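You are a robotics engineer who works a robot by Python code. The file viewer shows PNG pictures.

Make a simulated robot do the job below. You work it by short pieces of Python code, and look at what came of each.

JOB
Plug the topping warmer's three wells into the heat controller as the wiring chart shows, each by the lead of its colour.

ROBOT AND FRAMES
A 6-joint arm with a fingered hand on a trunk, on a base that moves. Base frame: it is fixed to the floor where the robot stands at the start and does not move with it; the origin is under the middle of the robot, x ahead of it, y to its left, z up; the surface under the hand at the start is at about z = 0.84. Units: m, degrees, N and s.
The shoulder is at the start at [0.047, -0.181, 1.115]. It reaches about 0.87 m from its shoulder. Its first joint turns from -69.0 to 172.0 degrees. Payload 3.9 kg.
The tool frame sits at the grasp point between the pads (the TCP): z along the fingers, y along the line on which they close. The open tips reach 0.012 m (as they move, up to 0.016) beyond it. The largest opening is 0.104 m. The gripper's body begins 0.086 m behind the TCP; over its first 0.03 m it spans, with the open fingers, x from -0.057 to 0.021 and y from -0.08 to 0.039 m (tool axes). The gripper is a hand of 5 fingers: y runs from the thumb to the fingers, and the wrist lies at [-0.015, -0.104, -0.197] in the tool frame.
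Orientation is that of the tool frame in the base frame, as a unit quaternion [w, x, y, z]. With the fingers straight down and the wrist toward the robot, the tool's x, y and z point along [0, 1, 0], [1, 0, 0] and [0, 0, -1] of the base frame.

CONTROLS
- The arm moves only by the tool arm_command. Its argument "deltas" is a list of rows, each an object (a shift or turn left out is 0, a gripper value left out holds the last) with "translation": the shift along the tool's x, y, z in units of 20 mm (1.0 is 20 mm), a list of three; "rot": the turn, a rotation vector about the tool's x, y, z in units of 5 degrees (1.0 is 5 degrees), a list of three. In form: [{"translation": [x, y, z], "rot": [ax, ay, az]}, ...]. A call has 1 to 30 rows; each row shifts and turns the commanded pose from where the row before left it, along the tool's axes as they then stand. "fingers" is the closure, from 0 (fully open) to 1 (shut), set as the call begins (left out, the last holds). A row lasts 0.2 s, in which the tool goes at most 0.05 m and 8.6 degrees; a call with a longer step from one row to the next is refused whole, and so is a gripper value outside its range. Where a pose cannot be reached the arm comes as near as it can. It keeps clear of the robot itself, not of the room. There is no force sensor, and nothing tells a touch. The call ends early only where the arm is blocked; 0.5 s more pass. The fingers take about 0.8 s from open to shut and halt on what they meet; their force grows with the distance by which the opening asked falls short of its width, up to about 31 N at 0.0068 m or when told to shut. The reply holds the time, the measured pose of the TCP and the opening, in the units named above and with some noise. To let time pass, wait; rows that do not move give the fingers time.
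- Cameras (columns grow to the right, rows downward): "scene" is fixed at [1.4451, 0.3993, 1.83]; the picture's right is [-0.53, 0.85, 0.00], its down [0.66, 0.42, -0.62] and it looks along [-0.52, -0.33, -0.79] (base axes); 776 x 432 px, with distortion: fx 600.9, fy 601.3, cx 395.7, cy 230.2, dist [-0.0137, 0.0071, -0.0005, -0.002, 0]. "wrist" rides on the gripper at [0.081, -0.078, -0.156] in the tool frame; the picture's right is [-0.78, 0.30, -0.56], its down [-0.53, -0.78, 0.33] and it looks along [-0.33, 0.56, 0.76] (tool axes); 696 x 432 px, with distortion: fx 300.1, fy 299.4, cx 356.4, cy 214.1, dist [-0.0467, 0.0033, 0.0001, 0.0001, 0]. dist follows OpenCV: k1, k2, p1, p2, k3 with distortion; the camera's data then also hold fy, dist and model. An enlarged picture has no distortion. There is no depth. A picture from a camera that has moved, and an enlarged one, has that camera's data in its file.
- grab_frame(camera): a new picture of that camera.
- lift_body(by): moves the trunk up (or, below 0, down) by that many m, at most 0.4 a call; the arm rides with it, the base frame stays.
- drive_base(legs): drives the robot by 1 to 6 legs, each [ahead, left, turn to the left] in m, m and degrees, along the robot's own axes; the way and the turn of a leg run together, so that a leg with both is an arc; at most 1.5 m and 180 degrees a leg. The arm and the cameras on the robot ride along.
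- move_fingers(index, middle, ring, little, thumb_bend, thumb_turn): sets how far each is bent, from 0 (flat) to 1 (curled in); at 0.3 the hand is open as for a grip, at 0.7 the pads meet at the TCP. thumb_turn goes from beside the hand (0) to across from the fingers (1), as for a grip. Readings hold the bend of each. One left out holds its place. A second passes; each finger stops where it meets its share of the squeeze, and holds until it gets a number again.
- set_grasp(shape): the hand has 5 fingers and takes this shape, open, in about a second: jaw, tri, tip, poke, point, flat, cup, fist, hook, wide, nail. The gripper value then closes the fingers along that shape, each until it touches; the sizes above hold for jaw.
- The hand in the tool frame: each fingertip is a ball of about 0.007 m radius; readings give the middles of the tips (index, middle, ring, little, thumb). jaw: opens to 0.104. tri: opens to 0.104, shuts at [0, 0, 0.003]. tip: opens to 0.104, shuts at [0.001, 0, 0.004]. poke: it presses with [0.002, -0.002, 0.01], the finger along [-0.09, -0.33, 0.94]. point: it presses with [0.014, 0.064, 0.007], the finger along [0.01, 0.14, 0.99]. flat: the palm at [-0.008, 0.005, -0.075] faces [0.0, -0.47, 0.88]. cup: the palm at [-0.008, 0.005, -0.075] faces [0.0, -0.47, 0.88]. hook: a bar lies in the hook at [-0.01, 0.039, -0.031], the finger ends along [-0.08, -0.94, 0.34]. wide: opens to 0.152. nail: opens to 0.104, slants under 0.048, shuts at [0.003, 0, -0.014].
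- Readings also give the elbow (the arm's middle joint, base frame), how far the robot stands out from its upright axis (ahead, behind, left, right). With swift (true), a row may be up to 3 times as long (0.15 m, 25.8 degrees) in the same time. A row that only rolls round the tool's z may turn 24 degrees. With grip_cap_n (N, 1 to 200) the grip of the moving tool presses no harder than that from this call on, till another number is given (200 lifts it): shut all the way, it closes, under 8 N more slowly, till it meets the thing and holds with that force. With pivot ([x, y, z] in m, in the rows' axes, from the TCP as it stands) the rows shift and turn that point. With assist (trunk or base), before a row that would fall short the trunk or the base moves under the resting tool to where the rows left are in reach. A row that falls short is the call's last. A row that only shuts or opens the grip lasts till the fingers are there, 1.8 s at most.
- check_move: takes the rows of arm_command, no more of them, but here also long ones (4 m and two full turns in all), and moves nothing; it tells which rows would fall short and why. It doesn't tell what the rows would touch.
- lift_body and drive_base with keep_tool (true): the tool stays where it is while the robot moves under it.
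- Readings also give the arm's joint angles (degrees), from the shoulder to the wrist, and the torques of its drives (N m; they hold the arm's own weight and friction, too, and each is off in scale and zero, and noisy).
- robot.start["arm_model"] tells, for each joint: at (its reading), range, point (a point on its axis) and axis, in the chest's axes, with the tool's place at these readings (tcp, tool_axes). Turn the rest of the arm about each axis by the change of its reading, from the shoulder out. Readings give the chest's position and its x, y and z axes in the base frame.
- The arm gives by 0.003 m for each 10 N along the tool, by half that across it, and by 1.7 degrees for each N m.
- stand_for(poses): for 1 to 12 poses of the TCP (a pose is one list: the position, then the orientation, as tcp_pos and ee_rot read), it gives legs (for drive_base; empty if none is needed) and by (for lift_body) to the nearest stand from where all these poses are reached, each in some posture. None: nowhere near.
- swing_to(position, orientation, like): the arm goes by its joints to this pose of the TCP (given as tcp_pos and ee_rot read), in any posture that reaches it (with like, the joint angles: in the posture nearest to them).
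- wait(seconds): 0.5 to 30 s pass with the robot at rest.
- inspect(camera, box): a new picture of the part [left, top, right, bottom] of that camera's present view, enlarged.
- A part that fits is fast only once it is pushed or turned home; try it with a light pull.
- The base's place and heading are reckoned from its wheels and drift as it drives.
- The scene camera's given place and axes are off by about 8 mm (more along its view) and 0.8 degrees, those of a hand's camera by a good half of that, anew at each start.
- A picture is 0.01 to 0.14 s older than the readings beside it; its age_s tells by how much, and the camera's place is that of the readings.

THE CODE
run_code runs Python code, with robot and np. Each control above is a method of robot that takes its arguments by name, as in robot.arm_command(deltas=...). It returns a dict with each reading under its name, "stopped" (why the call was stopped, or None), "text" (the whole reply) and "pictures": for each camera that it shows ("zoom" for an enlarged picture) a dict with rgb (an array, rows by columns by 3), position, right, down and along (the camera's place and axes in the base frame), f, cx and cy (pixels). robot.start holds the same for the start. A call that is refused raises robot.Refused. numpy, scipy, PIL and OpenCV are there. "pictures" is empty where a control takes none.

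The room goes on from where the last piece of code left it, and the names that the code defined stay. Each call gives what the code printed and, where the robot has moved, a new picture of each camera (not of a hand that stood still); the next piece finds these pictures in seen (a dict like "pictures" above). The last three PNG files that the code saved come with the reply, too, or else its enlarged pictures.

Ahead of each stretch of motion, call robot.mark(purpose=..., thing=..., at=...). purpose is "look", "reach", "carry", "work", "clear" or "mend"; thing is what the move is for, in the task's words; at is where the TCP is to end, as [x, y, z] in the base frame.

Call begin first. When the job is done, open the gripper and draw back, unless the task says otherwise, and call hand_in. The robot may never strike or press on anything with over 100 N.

Request:
begin()

```text
The code runs in /workdir/runs/start0.
time_s: 0.0
tcp_pos: [0.5693, -0.3937, 0.9377]
ee_rot: [-0.001, 0.707, 0.707, -0.002]
opening: 0.1035
shape: jaw
bend: [0.3, 0.3, 0.3, 0.3, 0.3, 0.97]
fingertips: [[0.0058, 0.0578, 0.0028], [-0.0106, 0.0589, 0.004], [-0.0274, 0.0587, -0.0006], [-0.0428, 0.0568, -0.0192], [-0.0001, -0.0592, 0.002]]
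joint angles: [46.5, 34.2, 0.0, 103.6, 35.1, -102.6, 7.7]
joint torques: [10.13, 8.04, -0.27, 5.72, -0.65, 0.67, 0.01]
elbow: [0.2402, -0.3681, 0.9192]
trunk travel left (down, up): [-0.225, 0.232]
robot x, y, heading: [0.0001, -0.0016, 0.2]
stands out: [0.645, 0.284, 0.284, 0.456]
chest position: [0.0099, -0.0043, 1.1186]
chest axes: [[0.9897, 0.0005, -0.1434], [0.0, 1.0, 0.0033], [0.1434, -0.0032, 0.9897]]
at 0 s; pictures: scene, wrist
```

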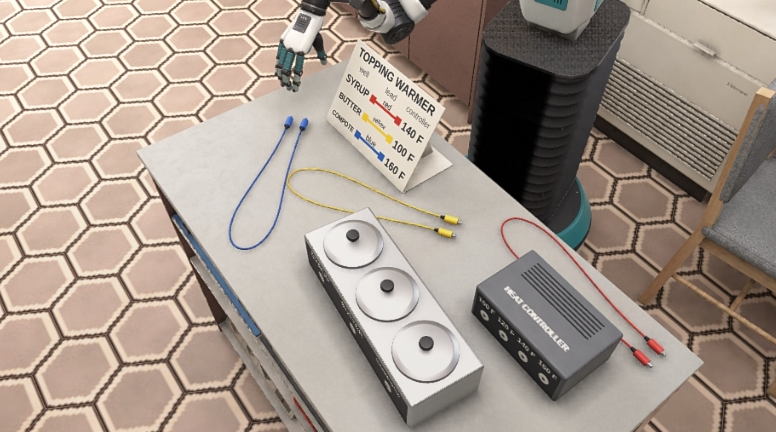

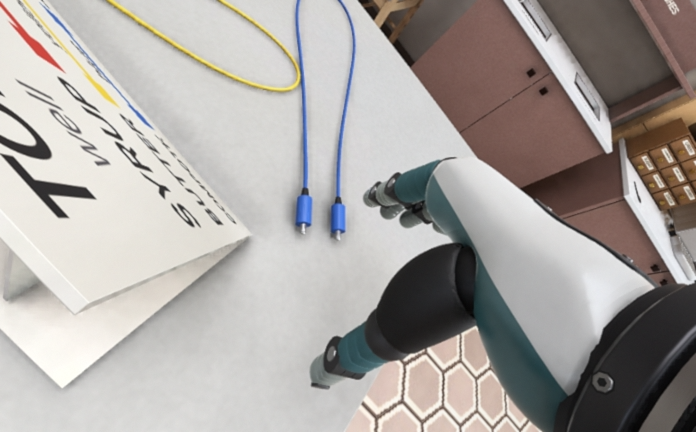

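```python
import numpy as np, cv2
from PIL import Image
print(robot.start.keys())
for k,v in robot.start.items():
    if k not in('pictures','text'): print(k,v)
for c,p in robot.start['pictures'].items():
    print(c,{k:v for k,v in p.items() if k!='rgb'})
a=robot.inspect(camera='scene',box=[315,30,465,200]); Image.fromarray(a['pictures']['zoom']['rgb']).save('a.png')
b=robot.inspect(camera='scene',box=[290,200,500,432]); Image.fromarray(b['pictures']['zoom']['rgb']).save('b.png')
c=robot.inspect(camera='scene',box=[460,240,680,410]); Image.fromarray(c['pictures']['zoom']['rgb']).save('c.png')
print({k:v for k,v in c['pictures']['zoom'].items() if k!='rgb'}, c['pictures']['zoom']['rgb'].shape)
```

```text
dict_keys(['stopped', 'text', 'time_s', 'tcp_pos', 'ee_rot', 'opening', 'shape', 'bend', 'fingertips', 'joint angles', 'joint torques', 'elbow', 'trunk travel left (down, up)', 'robot x, y, heading', 'stands out', 'chest position', 'chest axes', 'pictures', 'arm_model'])
stopped None
time_s 0.0
tcp_pos [0.5693, -0.3937, 0.9377]
ee_rot [-0.001, 0.707, 0.707, -0.002]
opening 0.1035
shape jaw
bend [0.3, 0.3, 0.3, 0.3, 0.3, 0.97]
fingertips [[0.0058, 0.0578, 0.0028], [-0.0106, 0.0589, 0.004], [-0.0274, 0.0587, -0.0006], [-0.0428, 0.0568, -0.0192], [-0.0001, -0.0592, 0.002]]
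joint angles [46.5, 34.2, 0.0, 103.6, 35.1, -102.6, 7.7]
joint torques [10.13, 8.04, -0.27, 5.72, -0.65, 0.67, 0.01]
elbow [0.2402, -0.3681, 0.9192]
trunk travel left (down, up) [-0.225, 0.232]
robot x, y, heading [0.0001, -0.0016, 0.2]
stands out [0.645, 0.284, 0.284, 0.456]
chest position [0.0099, -0.0043, 1.1186]
chest axes [[0.9897, 0.0005, -0.1434], [0.0, 1.0, 0.0033], [0.1434, -0.0032, 0.9897]]
arm_model {'at': [46.55, 34.25, 0.0, 103.58, 35.08, -102.56, 7.65], 'range': [[-66.0, 170.0], [-23.0, 147.0], [0.0, 0.0], [2.0, 144.0], [-164.0, 164.0], [-115.0, 115.0], [-172.0, 172.0]], 'point': [[0.0375, -0.1079, 0.0012], [0.0374, -0.1776, 0.0014], [0.0971, -0.2337, -0.0547], [0.2568, -0.3645, -0.164], [0.3301, -0.3679, -0.0939], [0.4442, -0.4013, 0.0854], [0.4833, -0.4015, 0.0467]], 'axis': [[-0.0005, -1.0, 0.0032], [-0.6862, -0.002, -0.7274], [0.0, 0.0, 0.0], [-0.4097, -0.8252, 0.3889], [0.5259, 0.1346, 0.8398], [0.093, -0.9906, 0.1006], [0.7108, -0.0047, -0.7034]], 'slides': [False, False, False, False, False, False, False], 'tcp': [0.576, -0.3874, -0.0948], 'tool_axes': [[0.0007, 1.0, -0.0059], [0.9895, 0.0002, 0.1444], [0.1444, -0.006, -0.9895]]}
scene {'position': array([1.4451, 0.3993, 1.83  ]), 'right': array([-0.5319,  0.8468,  0.    ]), 'down': array([ 0.6647,  0.4175, -0.6195]), 'along': array([-0.5246, -0.3295, -0.785 ]), 'f': 600.9, 'cx': 395.7, 'cy': 230.2, 'fy': 601.3, 'dist': array([-0.0137,  0.0071, -0.0005, -0.002 ,  0.    ]), 'model': 'radial', 'age_s': 0.059}
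wrist {'position': array([ 0.4915, -0.3121,  1.0939]), 'right': array([ 0.2959, -0.7764,  0.5565]), 'down': array([-0.7776, -0.5342, -0.3317]), 'along': array([ 0.5548, -0.3346, -0.7617]), 'f': 300.1, 'cx': 356.4, 'cy': 214.1, 'fy': 299.4, 'dist': array([-0.0467,  0.0033,  0.0001,  0.0001,  0.    ]), 'model': 'radial', 'age_s': 0.023}
{'position': array([1.4451, 0.3993, 1.83  ]), 'right': array([-0.5319,  0.8468,  0.    ]), 'down': array([ 0.6647,  0.4175, -0.6195]), 'along': array([-0.5246, -0.3295, -0.785 ]), 'f': 1531.9, 'cx': -59.2, 'cy': -25.1, 'age_s': 0.059} (436, 776, 3)
at 0 s; pictures: a.png, b.png, c.png
```

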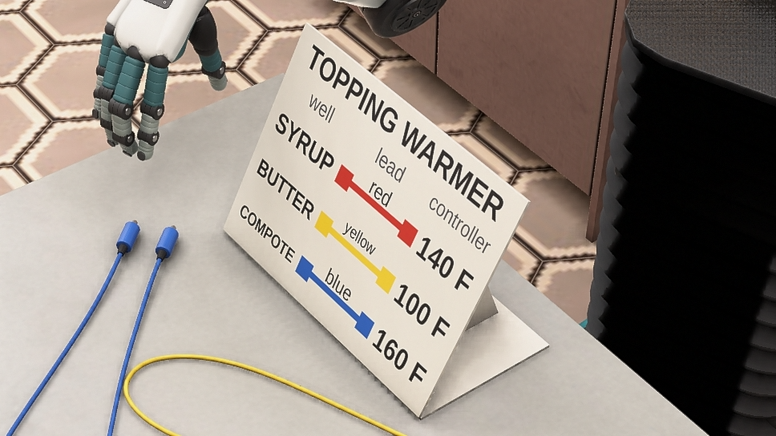

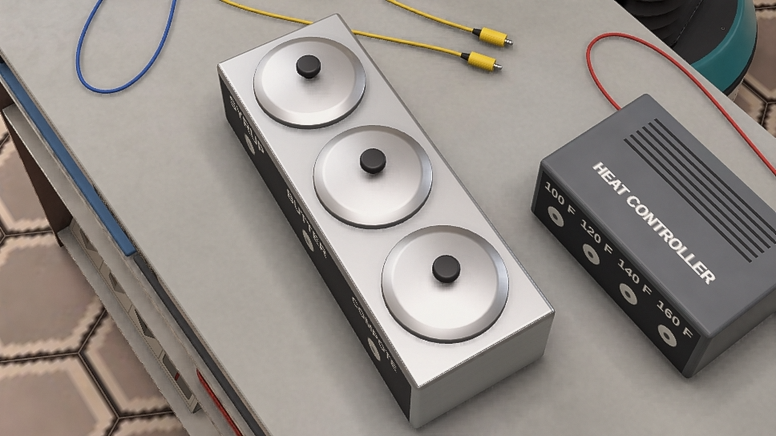

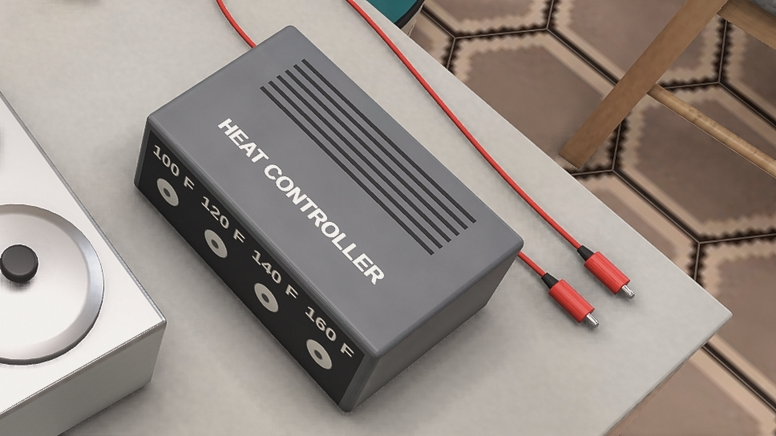

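```python
from scipy.spatial.transform import Rotation as Rot
np.set_printoptions(precision=4,suppress=True,linewidth=150)
def ray(p,u,v):
    f=p['f'];fy=p.get('fy',f)
    if 'dist' in p and p['dist'] is not None:
        K=np.array([[f,0,p['cx']],[0,fy,p['cy']],[0,0,1]])
        x,y=cv2.undistortPoints(np.array([[[u,v]]],float),K,np.array(p['dist'],float))[0,0]
    else: x=(u-p['cx'])/f;y=(v-p['cy'])/fy
    d=x*np.array(p['right'])+y*np.array(p['down'])+np.array(p['along'])
    return np.array(p['position']),d/np.linalg.norm(d)
def onz(p,u,v,z):
    o,d=ray(p,u,v);return o+d*(z-o[2])/d[2]
def proj(p,X):
    X=np.array(X,float)-p['position'];x=X@p['right']/(X@p['along']);y=X@p['down']/(X@p['along'])
    if 'dist' in p and p['dist'] is not None:
        k1,k2,p1,p2,k3=p['dist'];r2=x*x+y*y;s=1+k1*r2+k2*r2*r2
        x,y=x*s+2*p1*x*y+p2*(r2+2*x*x),y*s+p1*(r2+2*y*y)+2*p2*x*y
    return np.array([p['cx']+p['f']*x,p['cy']+p.get('fy',p['f'])*y])
def tri(rays):
    A=np.zeros((3,3));b=np.zeros(3)
    for o,d in rays:
        M=np.eye(3)-np.outer(d,d);A+=M;b+=M@o
    X=np.linalg.solve(A,b)
    return X,[float(np.linalg.norm(np.cross(X-o,d))) for o,d in rays]
def zoom(cam,box,name=None):
    z=robot.inspect(camera=cam,box=[int(b) for b in box])['pictures']['zoom']
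    if name: Image.fromarray(z['rgb']).save(name)
    return z
S0=robot.start['pictures']['scene'];W0=robot.start['pictures']['wrist']
for n,uv in dict(tblFarRight=(138,153),tblNearLeft=(702,361),tblFar2=(330,432),tblnear=(445,140),tblleft=(640,432),tblright=(300,75),blue1=(289,122),blue2=(304,123),y1=(451,219),y2=(445,232),r1=(655,346),r2=(641,357),signA=(327,119),signB=(404,192),signC=(453,165)).items():
    print(n,onz(S0,*uv,0.84))
print(tri([ray(S0,289,122),ray(W0,338,217)]),tri([ray(S0,304,123),ray(W0,304,210)]))
zA=zoom('scene',[295,215,425,345],'a.png');zB=zoom('scene',[330,300,490,430],'b.png');zC=zoom('scene',[465,280,595,405],'c.png')
```

```text
tblFarRight [ 0.9092 -0.6478  0.84  ]
tblNearLeft [0.7439 0.6107 0.84  ]
tblFar2 [1.2029 0.1186 0.84  ]
tblnear [ 0.4894 -0.0622  0.84  ]
tblleft [0.9293 0.5566 0.84  ]
tblright [ 0.4765 -0.5067  0.84  ]
blue1 [ 0.637  -0.4162  0.84  ]
blue2 [ 0.6204 -0.383   0.84  ]
y1 [0.6951 0.0674 0.84  ]
y2 [0.7326 0.0738 0.84  ]
r1 [0.7594 0.5293 0.84  ]
r2 [0.7946 0.5144 0.84  ]
signA [ 0.5787 -0.3441  0.84  ]
signB [ 0.6828 -0.0579  0.84  ]
signC [ 0.5521 -0.0061  0.84  ]
(array([ 0.6502, -0.401 ,  0.8559]), [0.0017989086020492409, 0.0017989086020490917]) (array([ 0.6348, -0.367 ,  0.8574]), [0.0019614526164598383, 0.0019614526164599623])
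at 0 s; pictures: a.png, b.png, c.png
```

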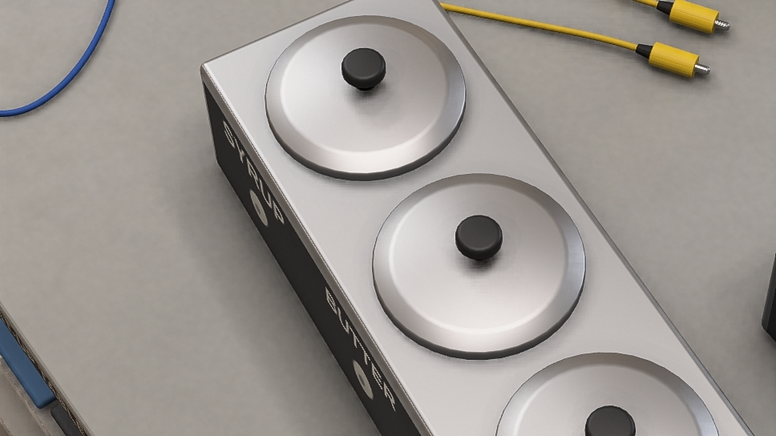

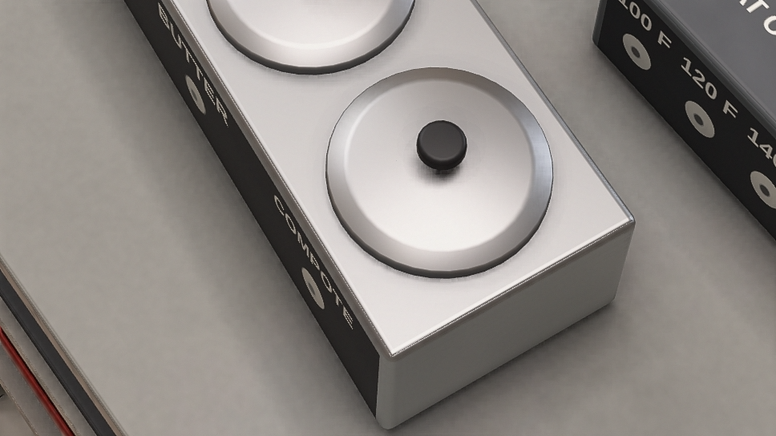

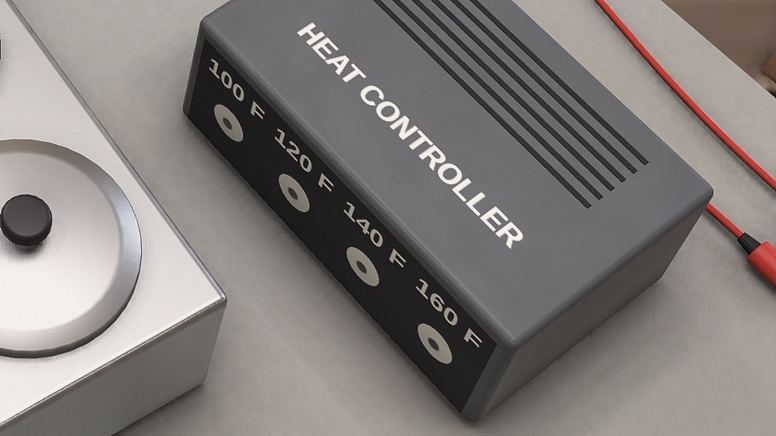

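```python
ZT=0.845
def vert(p,top,bot,zt=ZT):
    B=onz(p,*bot,zt);o,d=ray(p,*top)
    t=np.dot(B[:2]-o[:2],d[:2])/np.dot(d[:2],d[:2]);T=o+t*d
    return B,T
print('warmer front-left',vert(zB,(390,357),(385,431)))
print('warmer back-left',vert(zB,(635,222),(614,301)))
print('warmer front-right',vert(zA,(201,66),(217,163)))
print('ctrl front-left',vert(zC,(512,346),(476,423)))
print('ctrl front-right',vert(zC,(201,20),(183,113)))
print('ctrl back-left',vert(zC,(714,192),(660,280)))
zW=zoom('wrist',[270,170,380,255],'a.png')
zR=zoom('scene',[615,325,680,375],'b.png')
zY=zoom('scene',[420,200,480,250],'c.png')
```

```text
warmer front-left (array([1.1298, 0.228 , 0.845 ]), array([1.1295, 0.2285, 0.9394]))
warmer back-left (array([1.0089, 0.2929, 0.845 ]), array([1.0089, 0.293 , 0.9375]))
warmer front-right (array([ 0.9511, -0.1154,  0.845 ]), array([ 0.9499, -0.1143,  0.9387]))
ctrl front-left (array([0.9571, 0.4153, 0.845 ]), array([0.9571, 0.4135, 0.9319]))
ctrl front-right (array([0.8782, 0.212 , 0.845 ]), array([0.8782, 0.212 , 0.9373]))
ctrl back-left (array([0.8355, 0.4654, 0.845 ]), array([0.8355, 0.4652, 0.9385]))
at 0 s; pictures: a.png, b.png, c.png
```

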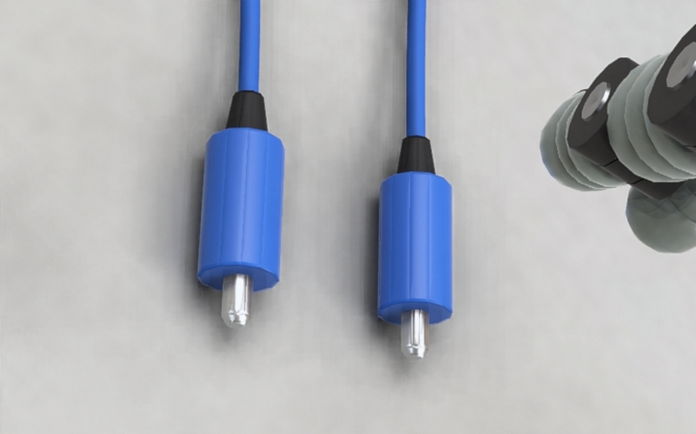

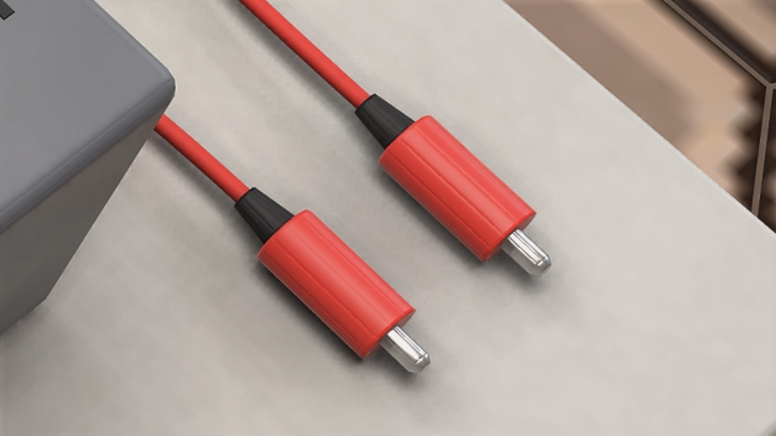

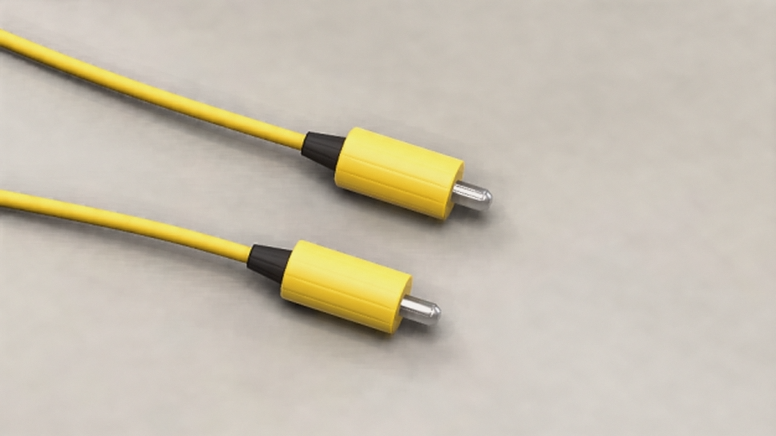

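```python
def onplane(p,u,v,P,n):
    o,d=ray(p,u,v);return o+d*np.dot(np.array(P)-o,n)/np.dot(d,n)
wFL=np.array([1.1298,0.228,.845]);wFR=np.array([0.9511,-0.1154,.845]);e=wFL-wFR;print(np.linalg.norm(e),np.degrees(np.arctan2(e[1],e[0])));e/=np.linalg.norm(e);nW=np.array([e[1],-e[0],0])
cFL=np.array([0.9571,0.4153,.845]);cFR=np.array([0.8782,0.212,.845]);e=cFL-cFR;print(np.linalg.norm(e),np.degrees(np.arctan2(e[1],e[0])));e/=np.linalg.norm(e);nC=np.array([e[1],-e[0],0])
print(nW,nC)
SK={}
SK['syrup']=onplane(zA,259,208,wFL,nW);SK['butter']=onplane(zA,362,380,wFL,nW);SK['compote']=onplane(zB,313,288,wFL,nW)
for n,uv in zip(['100','120','140','160'],[(229,123),(294,193),(363,267),(435,343)]): SK[n]=onplane(zC,*uv,cFL,nC)
for k,v in SK.items():print(k,v)
zp=0.853
for n,z,pts in [('r1',zR,[(404,140),(508,236),(547,268)]),('r2',zR,[(284,234),(389,333),(425,366)]),('y1',zY,[(343,156),(455,191),(492,201)]),('y2',zY,[(290,269),(403,305),(440,315)]),('b2',zW,[(246,140),(238,277),(235,324)]),('b1',zW,[(416,183),(415,311),(414,356)])]:
    P=[onz(z,*q,zp) for q in pts];d=P[2]-P[0]
    print(n,P,np.linalg.norm(P[1]-P[0]),np.linalg.norm(P[2]-P[1]),np.degrees(np.arctan2(d[1],d[0])))
print(np.linalg.norm(onz(zW,200,210,zp)-onz(zW,283,210,zp)))
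for n,pts in dict(blue=[(286,128),(270,157),(250,188),(235,213),(230,235),(236,247),(250,248),(266,238),(279,215),(286,180),(294,150),(301,130)],yellow=[(442,217),(400,202),(360,183),(330,171),(303,168),(291,175),(289,185),(300,198),(330,209),(375,217),(410,224),(436,230)]).items():
    P=np.array([onz(S0,*q,0.847) for q in pts]);print(n,np.linalg.norm(np.diff(P,axis=0),axis=1).sum())
# top-down rectified view
def topdown(p,z=0.845,x0=0.2,x1=1.5,y0=-0.8,y1=0.8,s=600):
    xs=x1-np.arange(int((x1-x0)*s))/s;ys=y1-np.arange(int((y1-y0)*s))/s
    X,Y=np.meshgrid(xs,ys,indexing='ij');P=np.stack([X,Y,np.full_like(X,z)],-1).reshape(-1,3)
    uv=proj(p,P).astype(np.float32)
    return cv2.remap(p['rgb'],uv[0].reshape(X.shape),uv[1].reshape(X.shape),cv2.INTER_CUBIC)
Image.fromarray(topdown(S0)).save('a.png')
```

```text
0.38711400129677564 62.50823482648505
0.21807361142513323 68.78894595767404
[ 0.8871 -0.4616  0.    ] [ 0.9323 -0.3618  0.    ]
syrup [ 0.9809 -0.0581  0.8802]
butter [1.0382 0.052  0.8754]
compote [1.0971 0.1651 0.8764]
100 [0.8896 0.2414 0.8777]
120 [0.9077 0.288  0.876 ]
140 [0.926  0.3351 0.8745]
160 [0.9442 0.3819 0.8739]
r1 [array([0.764 , 0.5159, 0.853 ]), array([0.7743, 0.5409, 0.853 ]), array([0.7772, 0.5498, 0.853 ])] 0.027034597784111252 0.009405788549720465 68.71664508495262
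r2 [array([0.7984, 0.5016, 0.853 ]), array([0.8087, 0.5268, 0.853 ]), array([0.812 , 0.5353, 0.853 ])] 0.027265167853696363 0.009053812939393559 68.05327487241794
y1 [array([0.7092, 0.0594, 0.853 ]), array([0.7044, 0.0874, 0.853 ]), array([0.7024, 0.0964, 0.853 ])] 0.028464683134558685 0.009195149361002642 100.38502959164303
y2 [array([0.7462, 0.0657, 0.853 ]), array([0.7414, 0.0936, 0.853 ]), array([0.7394, 0.1024, 0.853 ])] 0.028299714902135904 0.009041893677273895 100.4709497413973
b2 [array([ 0.6487, -0.3612,  0.853 ]), array([ 0.623 , -0.3715,  0.853 ]), array([ 0.6146, -0.3748,  0.853 ])] 0.02766069040831263 0.009025576983578193 -158.19599306019515
b1 [array([ 0.6626, -0.3957,  0.853 ]), array([ 0.6373, -0.4059,  0.853 ]), array([ 0.6287, -0.4092,  0.853 ])] 0.027312162831079723 0.009182468827893382 -158.2247291694247
0.01686667362751832
blue 0.771096623149688
yellow 0.7611081716203066
at 0 s; pictures: a.png
```

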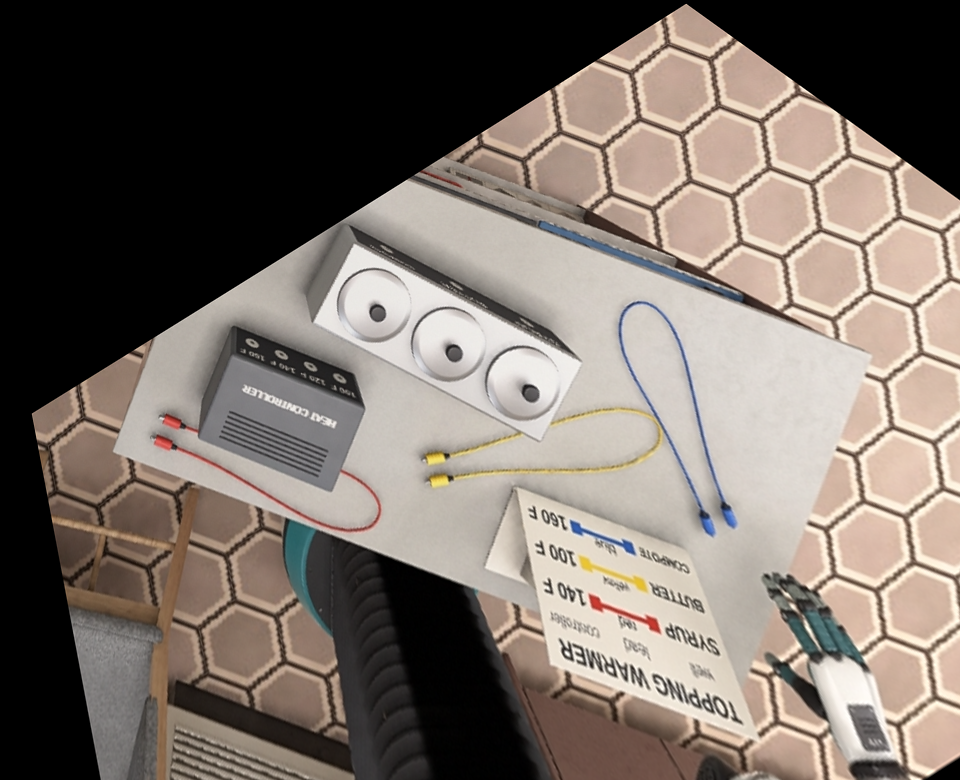

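```python
A=topdown(S0,z=0.0,x0=-1.5,x1=2.5,y0=-2.8,y1=1.6,s=220)
def topdown2(p,z,x0,x1,y0,y1,s):
    xs=x1-np.arange(int((x1-x0)*s))/s;ys=y1-np.arange(int((y1-y0)*s))/s
    X,Y=np.meshgrid(xs,ys,indexing='ij');P=np.stack([X,Y,np.full_like(X,z)],-1).reshape(-1,3)
    uv=proj(p,P).astype(np.float32);Q=P-p['position'];dep=Q@p['along'];r=np.hypot(Q@p['right'],Q@p['down'])
    uv[:,(dep<0.05)|(r>1.6*dep)]=-100
    return cv2.remap(p['rgb'],uv[0].reshape(X.shape),uv[1].reshape(X.shape),cv2.INTER_CUBIC)
ext=(-1.5,2.8,-3.0,1.6,200)
A=topdown2(S0,0,*ext);B=topdown2(W0,0,*ext)
def px(x,y): return (int((ext[3]-y)*ext[4]),int((ext[1]-x)*ext[4]))
nT=np.array([np.cos(np.radians(-21)),np.sin(np.radians(-21)),0]);eT=np.array([-nT[1],nT[0],0])
tb=[nT*a+eT*b for a,b in[(0.479,-0.279),(1.081,-0.279),(1.081,0.837),(0.479,0.837)]]
for I,n in((A,'a.png'),(B,'b.png')):
    I=I.copy();cv2.polylines(I,[np.array([px(*t[:2]) for t in tb])],True,(0,255,0),2);cv2.circle(I,px(0,0),int(.284*200),(255,0,0),2)
    for g in np.arange(-3,3,0.5):
        cv2.line(I,px(g,-3),px(g,1.6),(255,255,0),1);cv2.line(I,px(-1.5,g),px(2.8,g),(255,255,0),1)
    Image.fromarray(I).save(n)
def quat(R): q=Rot.from_matrix(R).as_quat();return [float(q[3]),float(q[0]),float(q[1]),float(q[2])]
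def Rq(q): return Rot.from_quat([q[1],q[2],q[3],q[0]]).as_matrix()
def toolR(a,lean=0,roll=0):
    a=np.array(a,float);a/=np.linalg.norm(a);z=np.array([0,0,-1.]);y=np.cross(z,a);y/=np.linalg.norm(y);z=np.cross(a,y)
    R=np.stack([a,y,z],1)
    # roll>0: wrist goes down (toward thumb side); lean>0: hand leans back from pin
    return R@Rot.from_rotvec([-np.radians(roll),0,0]).as_matrix()@Rot.from_rotvec([0,np.radians(lean),0]).as_matrix()
print(toolR([1,0,0],20,0)@[-0.015,-0.104,-0.197],toolR([1,0,0],0,20)@[-0.015,-0.104,-0.197])
for k,nn in(('syrup',nW),('compote',nW),('100',nC),('160',nC)):
    for lean in (0,20):
        r=robot.stand_for(poses=[list(map(float,SK[k]+0.035*nn))+quat(toolR(-nn,lean,10))]);print(k,lean,r['text'])
```

```text
[-0.0815  0.104   0.18  ] [-0.015   0.1651  0.1495]
syrup 0 legs: [[0.225, 0.075, 0.0], [0.0, 0.0, 30.0]]
by: -0.1
syrup 20 legs: None
by: None
compote 0 legs: [[1.05, 0.825, 0.0], [0.0, 0.0, -30.0]]
by: -0.1
compote 20 legs: None
by: None
100 0 legs: [[0.3, 0.3, 0.0]]
by: -0.1
100 20 legs: [[0.3, 0.3, 0.0], [0.0, 0.0, 15.0]]
by: -0.2
160 0 legs: [[0.3, 0.3, 0.0], [0.0, 0.0, 15.0]]
by: -0.1
160 20 legs: [[0.3, 0.3, 0.0], [0.0, 0.0, 30.0]]
by: -0.2
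at 0 s; pictures: scene, wrist, a.png, b.png
```

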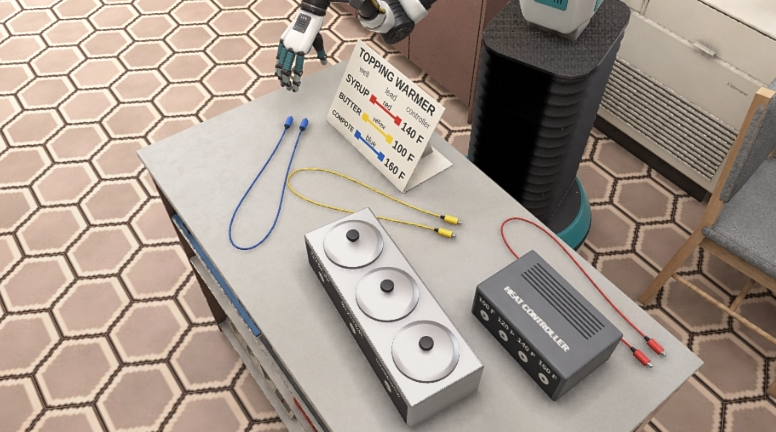

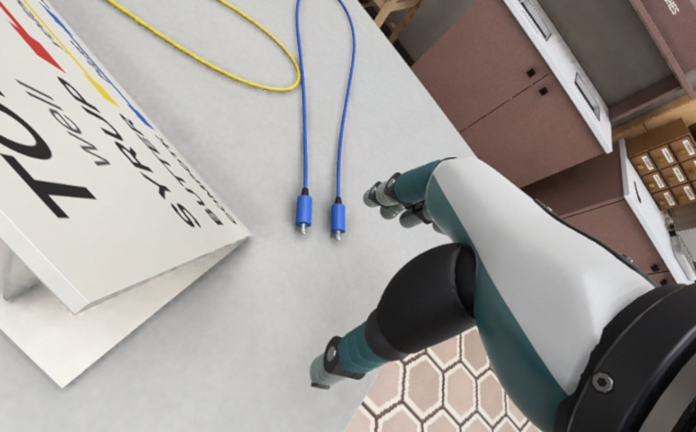

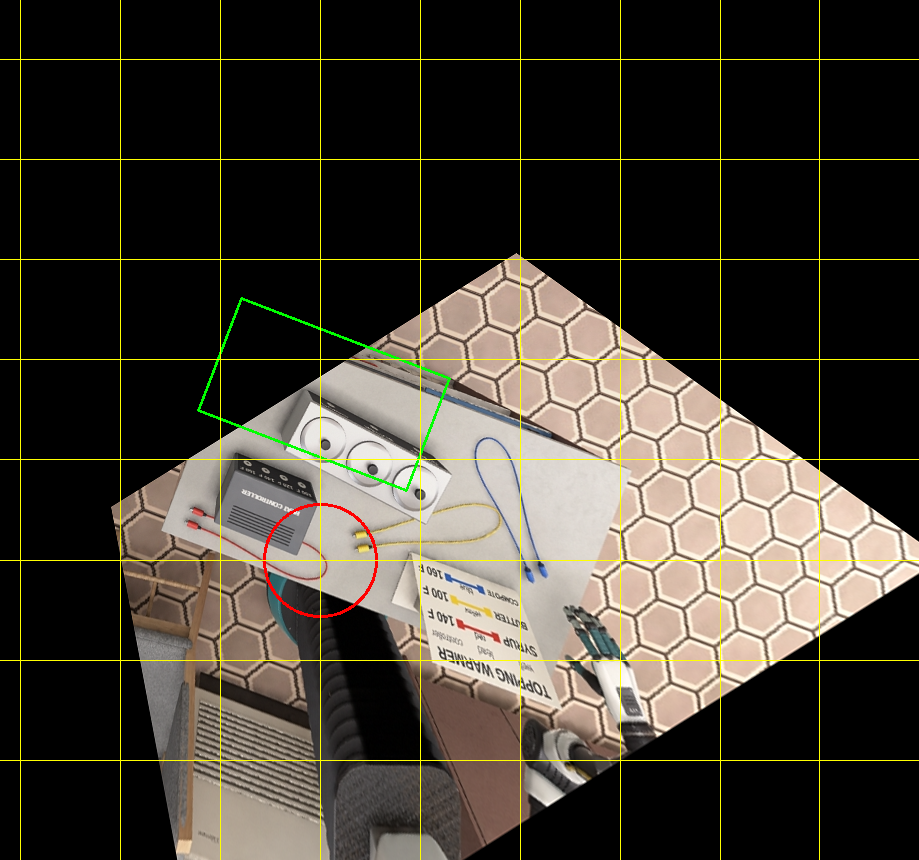

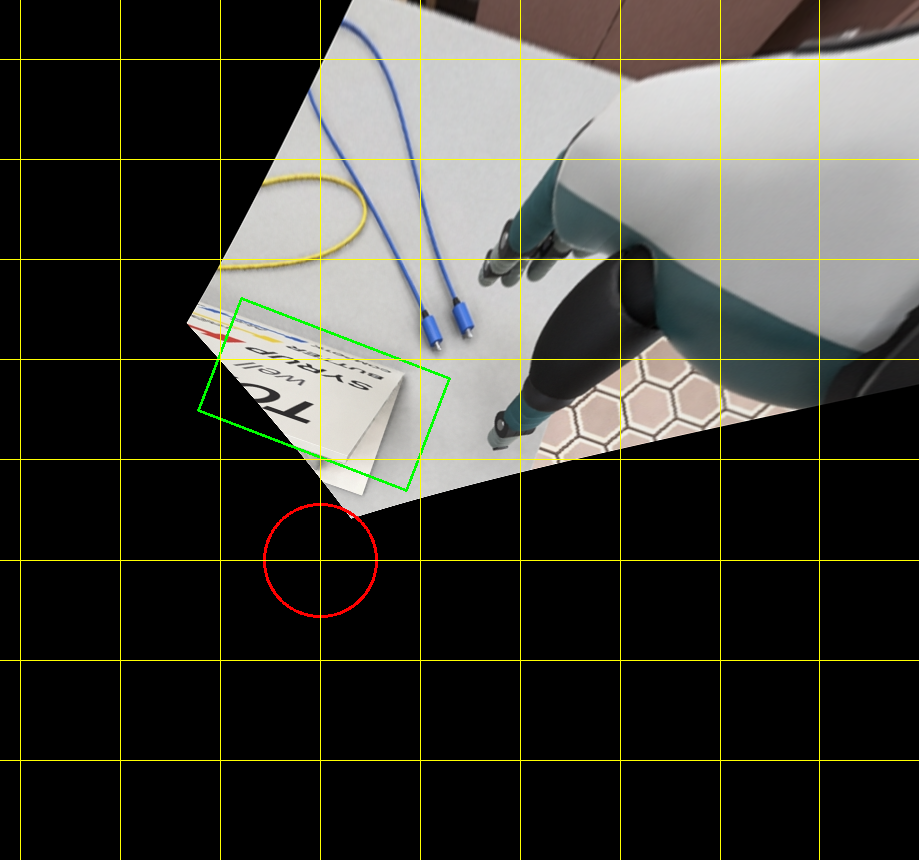

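```python
from scipy.optimize import least_squares
AM=robot.start['arm_model'];JI=[0,1,3,4,5,6]
q0=np.array(AM['at']);PT=np.array(AM['point']);AX=np.array(AM['axis']);RG=np.array(AM['range'])
T0R=np.array(AM['tool_axes']).T;T0p=np.array(AM['tcp'])
def fk(q7,pts=False):
    R=np.eye(3);t=np.zeros(3);P=[]
    for i in JI:
        P.append(R@PT[i]+t)
        a=AX[i]/np.linalg.norm(AX[i]);Ri=Rot.from_rotvec(a*np.radians(q7[i]-q0[i])).as_matrix()
        t=R@(PT[i]-Ri@PT[i])+t;R=R@Ri
    return (R@T0p+t,R@T0R,P) if pts else (R@T0p+t,R@T0R)
st=robot.start
Cp=np.array(st['chest position']);CR=np.array(st['chest axes']).T
p,R=fk(st['joint angles']);print(Cp+CR@p,CR@R)
def rows_to(p0,R0,p1,R1):
    return [dict(translation=list(map(float,R0.T@(np.array(p1)-p0)/0.02)),rot=list(map(float,np.degrees(Rot.from_matrix(R0.T@R1).as_rotvec())/5)))]
p0=np.array(st['tcp_pos']);R0=Rq(st['ee_rot'])
for x in (0.75,0.8,0.85,0.9,0.95,1.0,1.1):
    r=robot.check_move(deltas=rows_to(p0,R0,[x,-0.18,0.876],R0));print(x,r['text'])
```

```text
[ 0.5662 -0.3906  0.9403] [[-0.0004  1.     -0.0003]
 [ 1.      0.0004 -0.0015]
 [-0.0014 -0.0003 -1.    ]]
0.75 every row is in reach
fingertips at the last pose, as now bent (base frame): [[0.807, -0.173, 0.876], [0.808, -0.19, 0.875], [0.808, -0.207, 0.879], [0.806, -0.222, 0.898], [0.69, -0.179, 0.877]]
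0.8 would fall short: row 1 (row 1: the arm is stretched; short by 0.012 m and 0.0 degrees; the last pose is in reach with the trunk moved by -0.05 m; with assist the robot looks for a place from which the rows are in reach)
fingertips at the last pose, as now bent (base frame): [[0.857, -0.173, 0.877], [0.858, -0.19, 0.876], [0.858, -0.207, 0.88], [0.856, -0.222, 0.899], [0.74, -0.179, 0.878]]
0.85 would fall short: row 1 (row 1: the arm is stretched; short by 0.078 m and 0.0 degrees; no clear posture reaches the last pose from here; it does with the base 0.1 m ahead and 0.0 to the left; with assist the robot looks for a place from which the rows are in reach)
fingertips at the last pose, as now bent (base frame): [[0.907, -0.173, 0.877], [0.908, -0.19, 0.876], [0.908, -0.207, 0.88], [0.906, -0.222, 0.899], [0.79, -0.179, 0.878]]
0.9 would fall short: row 1 (row 1: the arm is stretched; short by 0.141 m and 0.0 degrees; no clear posture reaches the last pose from here; it does with the base 0.2 m ahead and 0.0 to the left; with assist the robot looks for a place from which the rows are in reach)
fingertips at the last pose, as now bent (base frame): [[0.957, -0.173, 0.877], [0.958, -0.19, 0.876], [0.958, -0.207, 0.88], [0.956, -0.222, 0.899], [0.84, -0.179, 0.878]]
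0.95 would fall short: row 1 (row 1: the arm is stretched; short by 0.195 m and 0.0 degrees; no clear posture reaches the last pose from here; it does with the base 0.2 m ahead and 0.0 to the left; with assist the robot looks for a place from which the rows are in reach)
fingertips at the last pose, as now bent (base frame): [[1.007, -0.173, 0.877], [1.008, -0.19, 0.876], [1.008, -0.207, 0.88], [1.006, -0.222, 0.899], [0.89, -0.179, 0.878]]
1.0 would fall short: row 1 (row 1: the arm is stretched; short by 0.248 m and 0.0 degrees; no clear posture reaches the last pose from here; it does with the base 0.3 m ahead and 0.0 to the left; with assist the robot looks for a place from which the rows are in reach)
fingertips at the last pose, as now bent (base frame): [[1.057, -0.173, 0.877], [1.058, -0.19, 0.876], [1.058, -0.207, 0.88], [1.056, -0.222, 0.899], [0.94, -0.179, 0.878]]
1.1 would fall short: row 1 (row 1: the arm is stretched; short by 0.352 m and 0.0 degrees; no clear posture reaches the last pose from here; it does with the base 0.45 m ahead and 0.0 to the left; with assist the robot looks for a place from which the rows are in reach)
fingertips at the last pose, as now bent (base frame): [[1.157, -0.173, 0.878], [1.158, -0.19, 0.877], [1.158, -0.207, 0.881], [1.156, -0.222, 0.9], [1.04, -0.179, 0.879]]
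at 0 s; pictures: scene, wrist
```

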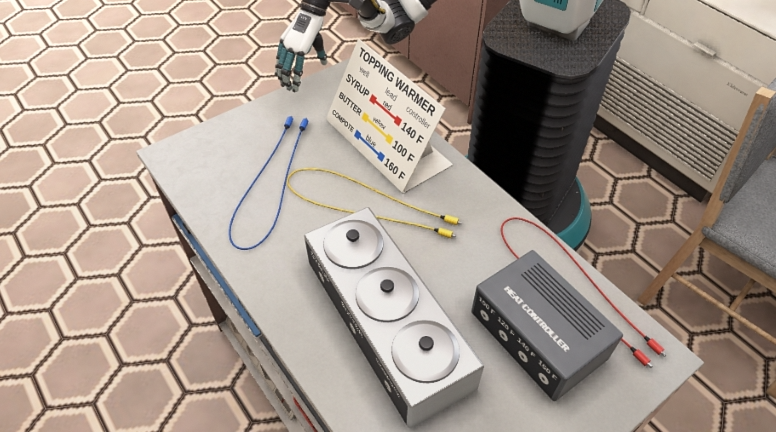

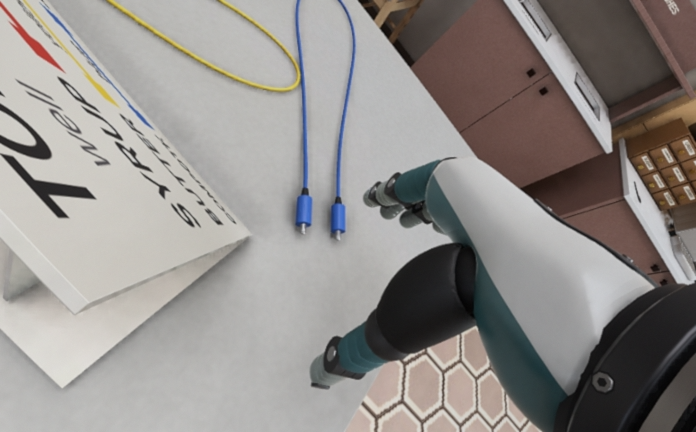

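```python
def Rz(d): return Rot.from_euler('z',d,degrees=True).as_matrix()
b0=np.array(st['robot x, y, heading']);CRb=Rz(-b0[2])@CR;Cpb=Rz(-b0[2])@(Cp-[b0[0],b0[1],0])
def chest(base,h): return Rz(base[2])@Cpb+[base[0],base[1],h],Rz(base[2])@CRb
AXn=np.array([a/np.linalg.norm(a) if np.linalg.norm(a)>0 else a for a in AX])
def rodr(a,t):
    K=np.array([[0,-a[2],a[1]],[a[2],0,-a[0]],[-a[1],a[0],0]]);return np.eye(3)+np.sin(t)*K+(1-np.cos(t))*K@K
def fkJ(q7):
    R=np.eye(3);t=np.zeros(3);P=[];A=[]
    for i in JI:
        P.append(R@PT[i]+t);A.append(R@AXn[i]);Ri=rodr(AXn[i],np.radians(q7[i]-q0[i]))
        t=R@(PT[i]-Ri@PT[i])+t;R=R@Ri
    p=R@T0p+t;P=np.array(P);A=np.array(A)
    return p,R@T0R,np.vstack([np.cross(A,p-P).T,A.T]),P
def ik(p,R,base,h,qi=None,it=60):
    cp,cR=chest(base,h);pt=cR.T@(np.array(p)-cp);Rt=cR.T@R
    q=np.array(q0 if qi is None else qi,float)
    for k in range(it):
        pp,RR,J,P=fkJ(q);e=np.r_[pt-pp,0.3*cv2.Rodrigues(Rt@RR.T)[0].ravel()];J=J*np.array([1,1,1,.3,.3,.3])[:,None]
        if np.linalg.norm(e)<1e-4:break
        dq=np.degrees(J.T@np.linalg.solve(J@J.T+1e-5*np.eye(6),e));m=np.abs(dq).max()
        if m>15:dq*=15/m
        q[JI]+=dq;q[3]=max(q[3],3)
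    marg=np.min(np.minimum(q[JI]-RG[JI,0],RG[JI,1]-q[JI]))
    return q,np.linalg.norm(e),marg,(cR@P.T).T+cp
def NE(n,e,z=0): return nT*n+eT*e+np.array([0,0,z])
def ne(p): return np.array([np.dot(p,nT),np.dot(p,eT),p[2]])
def dirv(a): return np.array([np.cos(np.radians(a)),np.sin(np.radians(a)),0])
def B(n,e,hd): p=NE(n,e);return [p[0],p[1],hd]
poses={'r2':([0.80,0.508,0.855],toolR(dirv(68),5,0)),'r1':([0.766,0.522,0.855],toolR(dirv(68),5,0)),
'y2':([0.745,0.072,0.855],toolR(dirv(100),0,0)),'y1':([0.708,0.066,0.855],toolR(dirv(100),5,0)),
'140':(SK['140']+.035*nC,toolR(-nC,8,15)),'100':(SK['100']+.035*nC,toolR(-nC,0,28)),'160':(SK['160']+.035*nC,toolR(-nC,8,15)),
'syr':(SK['syrup']+.035*nW,toolR(-nW,5,0)),'but':(SK['butter']+.035*nW,toolR(-nW,5,10)),'com':(SK['compote']+.035*nW,toolR(-nW,5,20)),
'b1':([0.655,-0.399,0.855],toolR(dirv(202),5,0))}
for k,v in SK.items(): print(k,ne(v))
for base,h in [(B(.175,.35,45),0),(B(.175,.35,45),.1),(B(.175,.55,45),0),(B(.175,.55,20),0),(B(.175,.35,20),0)]:
    print('stand',ne(np.r_[base[:2],0]),base[2],h)
    for k,(p,R) in poses.items():
        q,e,m,P=ik(p,R,base,h);print('  ',k,np.round(q[JI]),'err %.3f marg %.0f'%(e,m),'elbow',np.round(ne(P[2]),2),'wrist',np.round(ne(P[4]),2))
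```

```text
syrup [0.9366 0.2973 0.8802]
butter [0.9506 0.4206 0.8754]
compote [0.965  0.5473 0.8764]
100 [0.744  0.5442 0.8777]
120 [0.7442 0.5941 0.876 ]
140 [0.7444 0.6447 0.8745]
160 [0.7446 0.6949 0.8739]
stand [0.175 0.35  0.   ] 45 0
   r2 [  38.  -23.   97.  -56. -102.   52.] err 0.000 marg -0 elbow [0.31 0.54 0.87] wrist [0.46 0.73 1.05]
   r1 [ 36. -30.  98. -63. -99.  52.] err 0.000 marg -7 elbow [0.27 0.53 0.87] wrist [0.42 0.73 1.05]
   y2 [  -3.   68.  163.   68. -101.   71.] err 0.341 marg -19 elbow [0.66 0.2  1.06] wrist [0.5  0.47 1.07]
   y1 [  0.  66. 165.  71. -97.  64.] err 0.376 marg -21 elbow [0.66 0.2  1.05] wrist [0.5  0.47 1.08]
   140 [ 11.  76. 101. 100. -47. -20.] err 0.000 marg 43 elbow [0.67 0.22 1.04] wrist [0.82 0.49 1.03]
   100 [ -6. 101. 105. 181. -11. -89.] err 0.168 marg -17 elbow [0.67 0.24 1.18] wrist [0.75 0.49 1.03]
   160 [ 29.  55.  95.  81. -66. -18.] err 0.000 marg 49 elbow [0.65 0.29 0.95] wrist [0.82 0.54 1.03]
   syr [ 16.  88.  75. 103. -66. -31.] err 0.210 marg 49 elbow [0.67 0.22 1.15] wrist [0.93 0.39 1.12]
   but [ 58.  70.  29.  84. -90. -69.] err 0.000 marg 25 elbow [0.69 0.29 1.06] wrist [1.   0.28 1.05]
   com [ 63.  59.  32.  84. -85. -65.] err 0.049 marg 30 elbow [0.68 0.37 1.08] wrist [1.   0.39 1.02]
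   b1 [ 11.  95. 141.  95. -60.  13.] err 0.761 marg 3 elbow [0.67 0.22 1.07] wrist [0.62 0.52 1.13]
stand [0.175 0.35  0.   ] 45 0.1
   r2 [ 29. -21.  91. -53. -90.  62.] err 0.000 marg 2 elbow [0.31 0.49 0.94] wrist [0.46 0.73 1.05]
   r1 [ 26. -27.  92. -59. -88.  63.] err 0.000 marg -4 elbow [0.27 0.49 0.94] wrist [0.42 0.73 1.05]
   y2 [-24.  58. 161.  62. -80.  45.] err 0.464 marg -17 elbow [0.63 0.16 1.12] wrist [0.5  0.44 1.09]
   y1 [-25.  54. 164.  60. -82.  44.] err 0.463 marg -20 elbow [0.62 0.15 1.1 ] wrist [0.49 0.43 1.1 ]
   140 [ 11.  60.  94.  91. -50. -29.] err 0.000 marg 50 elbow [0.64 0.24 1.05] wrist [0.82 0.49 1.03]
   100 [ -27.   93.   83.  214.  -27. -135.] err 0.070 marg -50 elbow [0.68 0.24 1.23] wrist [0.79 0.4  0.99]
   160 [ 24.  48.  87.  78. -61. -29.] err 0.000 marg 54 elbow [0.62 0.3  1.01] wrist [0.82 0.54 1.03]
   syr [ 26.  75.  30. 105. -86. -77.] err 0.043 marg 28 elbow [0.68 0.26 1.14] wrist [0.98 0.21 1.07]
   but [ 44.  65.  29.  95. -86. -75.] err 0.066 marg 27 elbow [0.68 0.33 1.14] wrist [0.98 0.3  1.04]
   com [ 47.  56.  36.  97. -79. -69.] err 0.094 marg 34 elbow [0.67 0.36 1.12] wrist [0.97 0.4  1.02]
   b1 [ -1.  93. 139.  94. -58.   4.] err 0.743 marg 5 elbow [0.67 0.21 1.15] wrist [0.63 0.52 1.17]
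stand [0.175 0.55  0.   ] 45 0
   r2 [  18.  -18.  137.  -54. -111.   32.] err 0.000 marg 4 elbow [0.3  0.63 0.81] wrist [0.46 0.73 1.05]
   r1 [ 14. -35. 138. -65. -98.  26.] err 0.000 marg -12 elbow [0.21 0.65 0.85] wrist [0.42 0.73 1.05]
   y2 [  7.  72. 162.  78. -95.  58.] err 0.505 marg -18 elbow [0.67 0.41 1.09] wrist [0.51 0.68 1.1 ]
   y1 [  7.  72. 163.  79. -92.  57.] err 0.524 marg -19 elbow [0.67 0.41 1.09] wrist [0.51 0.68 1.1 ]
   140 [  3.  80. 120.  85. -44.   3.] err 0.225 marg 24 elbow [0.67 0.42 1.13] wrist [0.73 0.72 1.05]
   100 [-10. 100. 130.  89. -22.   4.] err 0.369 marg 14 elbow [0.67 0.41 1.09] wrist [0.68 0.72 1.05]
   160 [ -1.  86. 113.  92. -36.  -4.] err 0.157 marg 31 elbow [0.67 0.42 1.15] wrist [0.77 0.7  1.03]
   syr [ 10.  95. 122.  93. -58.  15.] err 0.591 marg 22 elbow [0.67 0.42 1.07] wrist [0.72 0.72 1.14]
   but [  5.  94.  83. 112. -53. -26.] err 0.343 marg 52 elbow [0.67 0.43 1.18] wrist [0.9  0.63 1.11]
   com [ 53.  76.  20. 101. -94. -79.] err 0.042 marg 18 elbow [0.68 0.44 1.07] wrist [0.99 0.4  1.03]
   b1 [ 11.  95. 144.  94. -60.  18.] err 0.953 marg 0 elbow [0.67 0.42 1.07] wrist [0.6  0.72 1.14]
stand [0.175 0.55  0.   ] 20 0
   r2 [ 13. -62. 119. -73. -71.  16.] err 0.000 marg -39 elbow [0.17 0.69 0.96] wrist [0.46 0.73 1.05]
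   r1 [ -1. -84. 121. -84. -48.  14.] err 0.014 marg -61 elbow [0.15 0.72 1.15] wrist [0.43 0.73 1.05]
   y2 [ -5.  91. 150.  78. -58.  40.] err 0.361 marg -6 elbow [0.55 0.21 1.04] wrist [0.6  0.53 1.07]
   y1 [ -3.  90. 152.  80. -58.  40.] err 0.374 marg -8 elbow [0.56 0.22 1.03] wrist [0.59 0.53 1.08]
   140 [ 30.  52. 101.  92. -80. -31.] err 0.000 marg 35 elbow [0.58 0.32 0.94] wrist [0.82 0.49 1.03]
   100 [-14. 103.  91. 180. -42. -99.] err 0.028 marg -16 elbow [0.57 0.22 1.14] wrist [0.8  0.38 1.  ]
   160 [ 37.  39.  98.  81. -87. -29.] err 0.000 marg 28 elbow [0.58 0.38 0.91] wrist [0.82 0.54 1.03]
   syr [  81.   51.   26.   38. -126. -107.] err 0.211 marg -11 elbow [0.66 0.4  1.12] wrist [0.95 0.29 1.1 ]
   but [  85.   47.   17.   53. -112.  -90.] err 0.136 marg 3 elbow [0.65 0.39 1.05] wrist [0.96 0.34 1.06]
   com [ 90.  41.   8.  61. -97. -87.] err 0.087 marg 6 elbow [0.66 0.44 1.07] wrist [0.97 0.41 1.03]
   b1 [ 17.  97.  74. 117. -91. -83.] err 0.528 marg 24 elbow [0.57 0.22 1.1 ] wrist [0.87 0.28 1.19]
stand [0.175 0.35  0.   ] 20 0
   r2 [ 38. -50.  74. -71. -83.  53.] err 0.000 marg -27 elbow [0.26 0.52 0.94] wrist [0.46 0.73 1.05]
   r1 [ 32. -57.  76. -79. -80.  54.] err 0.000 marg -34 elbow [0.22 0.52 0.96] wrist [0.42 0.73 1.05]
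   y2 [ -0.  53. 152.  44. -96.  49.] err 0.115 marg -8 elbow [0.53 0.01 0.99] wrist [0.57 0.31 1.05]
   y1 [ -9.  66. 159.  53. -83.  59.] err 0.178 marg -15 elbow [0.49 0.04 0.9 ] wrist [0.54 0.31 1.05]
   140 [ 54.  12.  81.  54. -92. -34.] err 0.000 marg 23 elbow [0.57 0.36 0.91] wrist [0.82 0.49 1.03]
   100 [ 32.  36. 103.  79. -70. -34.] err 0.000 marg 41 elbow [0.56 0.18 0.88] wrist [0.79 0.36 1.  ]
   160 [ 60.   6.  71.  48. -89. -37.] err 0.000 marg 26 elbow [0.56 0.4  0.93] wrist [0.82 0.54 1.03]
   syr [  77.   42.   33.   51. -104.  -72.] err 0.042 marg 11 elbow [0.66 0.25 1.09] wrist [0.97 0.2  1.08]
   but [ 82.  33.  25.  54. -94. -71.] err 0.057 marg 21 elbow [0.66 0.29 1.11] wrist [0.97 0.29 1.05]
   com [ 86.  25.  17.  59. -83. -72.] err 0.084 marg 15 elbow [0.64 0.33 1.04] wrist [0.95 0.39 1.03]
   b1 [-10. 103.  79. 132. -71. -94.] err 0.331 marg 32 elbow [0.57 0.01 1.12] wrist [0.87 0.1  1.08]
at 0 s; pictures: none, as the robot has not moved
```

```python
zS=zoom('scene',[315,30,465,200]);zS2=zoom('wrist',[0,180,300,400],'a.png');zH=zoom('scene',[260,0,360,100],'b.png');zH2=zoom('wrist',[290,140,480,400],'c.png')
for n,a,b in [('top',(306,24),(77,316)),('bot',(224,230),(251,236))]:
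    X,r=tri([ray(zS,*a),ray(W0,*b)]);print(n,X,ne(X),r)
for n,a in [('botL',(420,419)),('footL',(549,347))]: print(n,ne(onz(zS,*a,0.847)))
print('topL',ne(onz(zS,528,199,1.0)),ne(onz(zS,528,199,1.03)))
print('chair leg',ne(onz(S0,640,303,0)),'seat',ne(onz(S0,705,236,0.45)),ne(onz(S0,776,283,0.45)),'back top',ne(onz(S0,765,92,0.85)))
print('cab',ne(onz(S0,470,108,0)),ne(onz(S0,410,65,0)),'white',ne(onz(S0,595,125,0)),ne(onz(S0,705,205,0)))
for uv in[(702,361),(640,432),(138,153),(330,432),(300,75),(560,238)]:print(uv,ne(onz(S0,*uv,0.846)))
for i,t in enumerate(st['fingertips']):
    X=p0+R0@t;print(i,proj(zH,X),proj(zH2,X))
```

```text
top [ 0.4905 -0.3012  1.0306] [ 0.5659 -0.1054  1.0306] [0.0006700143074018146, 0.0006700143074018512]
bot [ 0.5895 -0.3372  0.8494] [ 0.6712 -0.1036  0.8494] [0.0004146343764834494, 0.00041463437648347844]
botL [0.6668 0.1971 0.847 ]
footL [0.5231 0.1977 0.847 ]
topL [0.5339 0.1663 1.    ] [0.5582 0.1924 1.03  ]
chair leg [-0.1579  0.5203  0.    ] seat [-0.1572  0.579   0.45  ] [-0.175   0.7969  0.45  ] back top [-0.2849  0.4799  0.85  ]
cab [-0.3674 -0.634  -0.    ] [-0.3431 -1.056   0.    ] white [-0.7438 -0.2079 -0.    ] [-0.737   0.3813  0.    ]
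(702, 361) [0.48   0.8371 0.846 ]
(640, 432) [0.6713 0.8529 0.846 ]
(138, 153) [ 1.0817 -0.2718  0.846 ]
(330, 432) [1.0812 0.5439 0.846 ]
(300, 75) [ 0.63  -0.295  0.846]
(560, 238) [0.4804 0.49   0.846 ]
0 [325.2006 404.9002] [322.6095  95.6035]
1 [299.9133 397.278 ] [348.4057 114.1565]
2 [274.177  379.4626] [380.9379 130.2755]
3 [248.5143 339.5687] [432.8288 138.2766]
4 [446.779  284.7379] [241.0963 374.8454]
at 0 s; pictures: a.png, b.png, c.png
```

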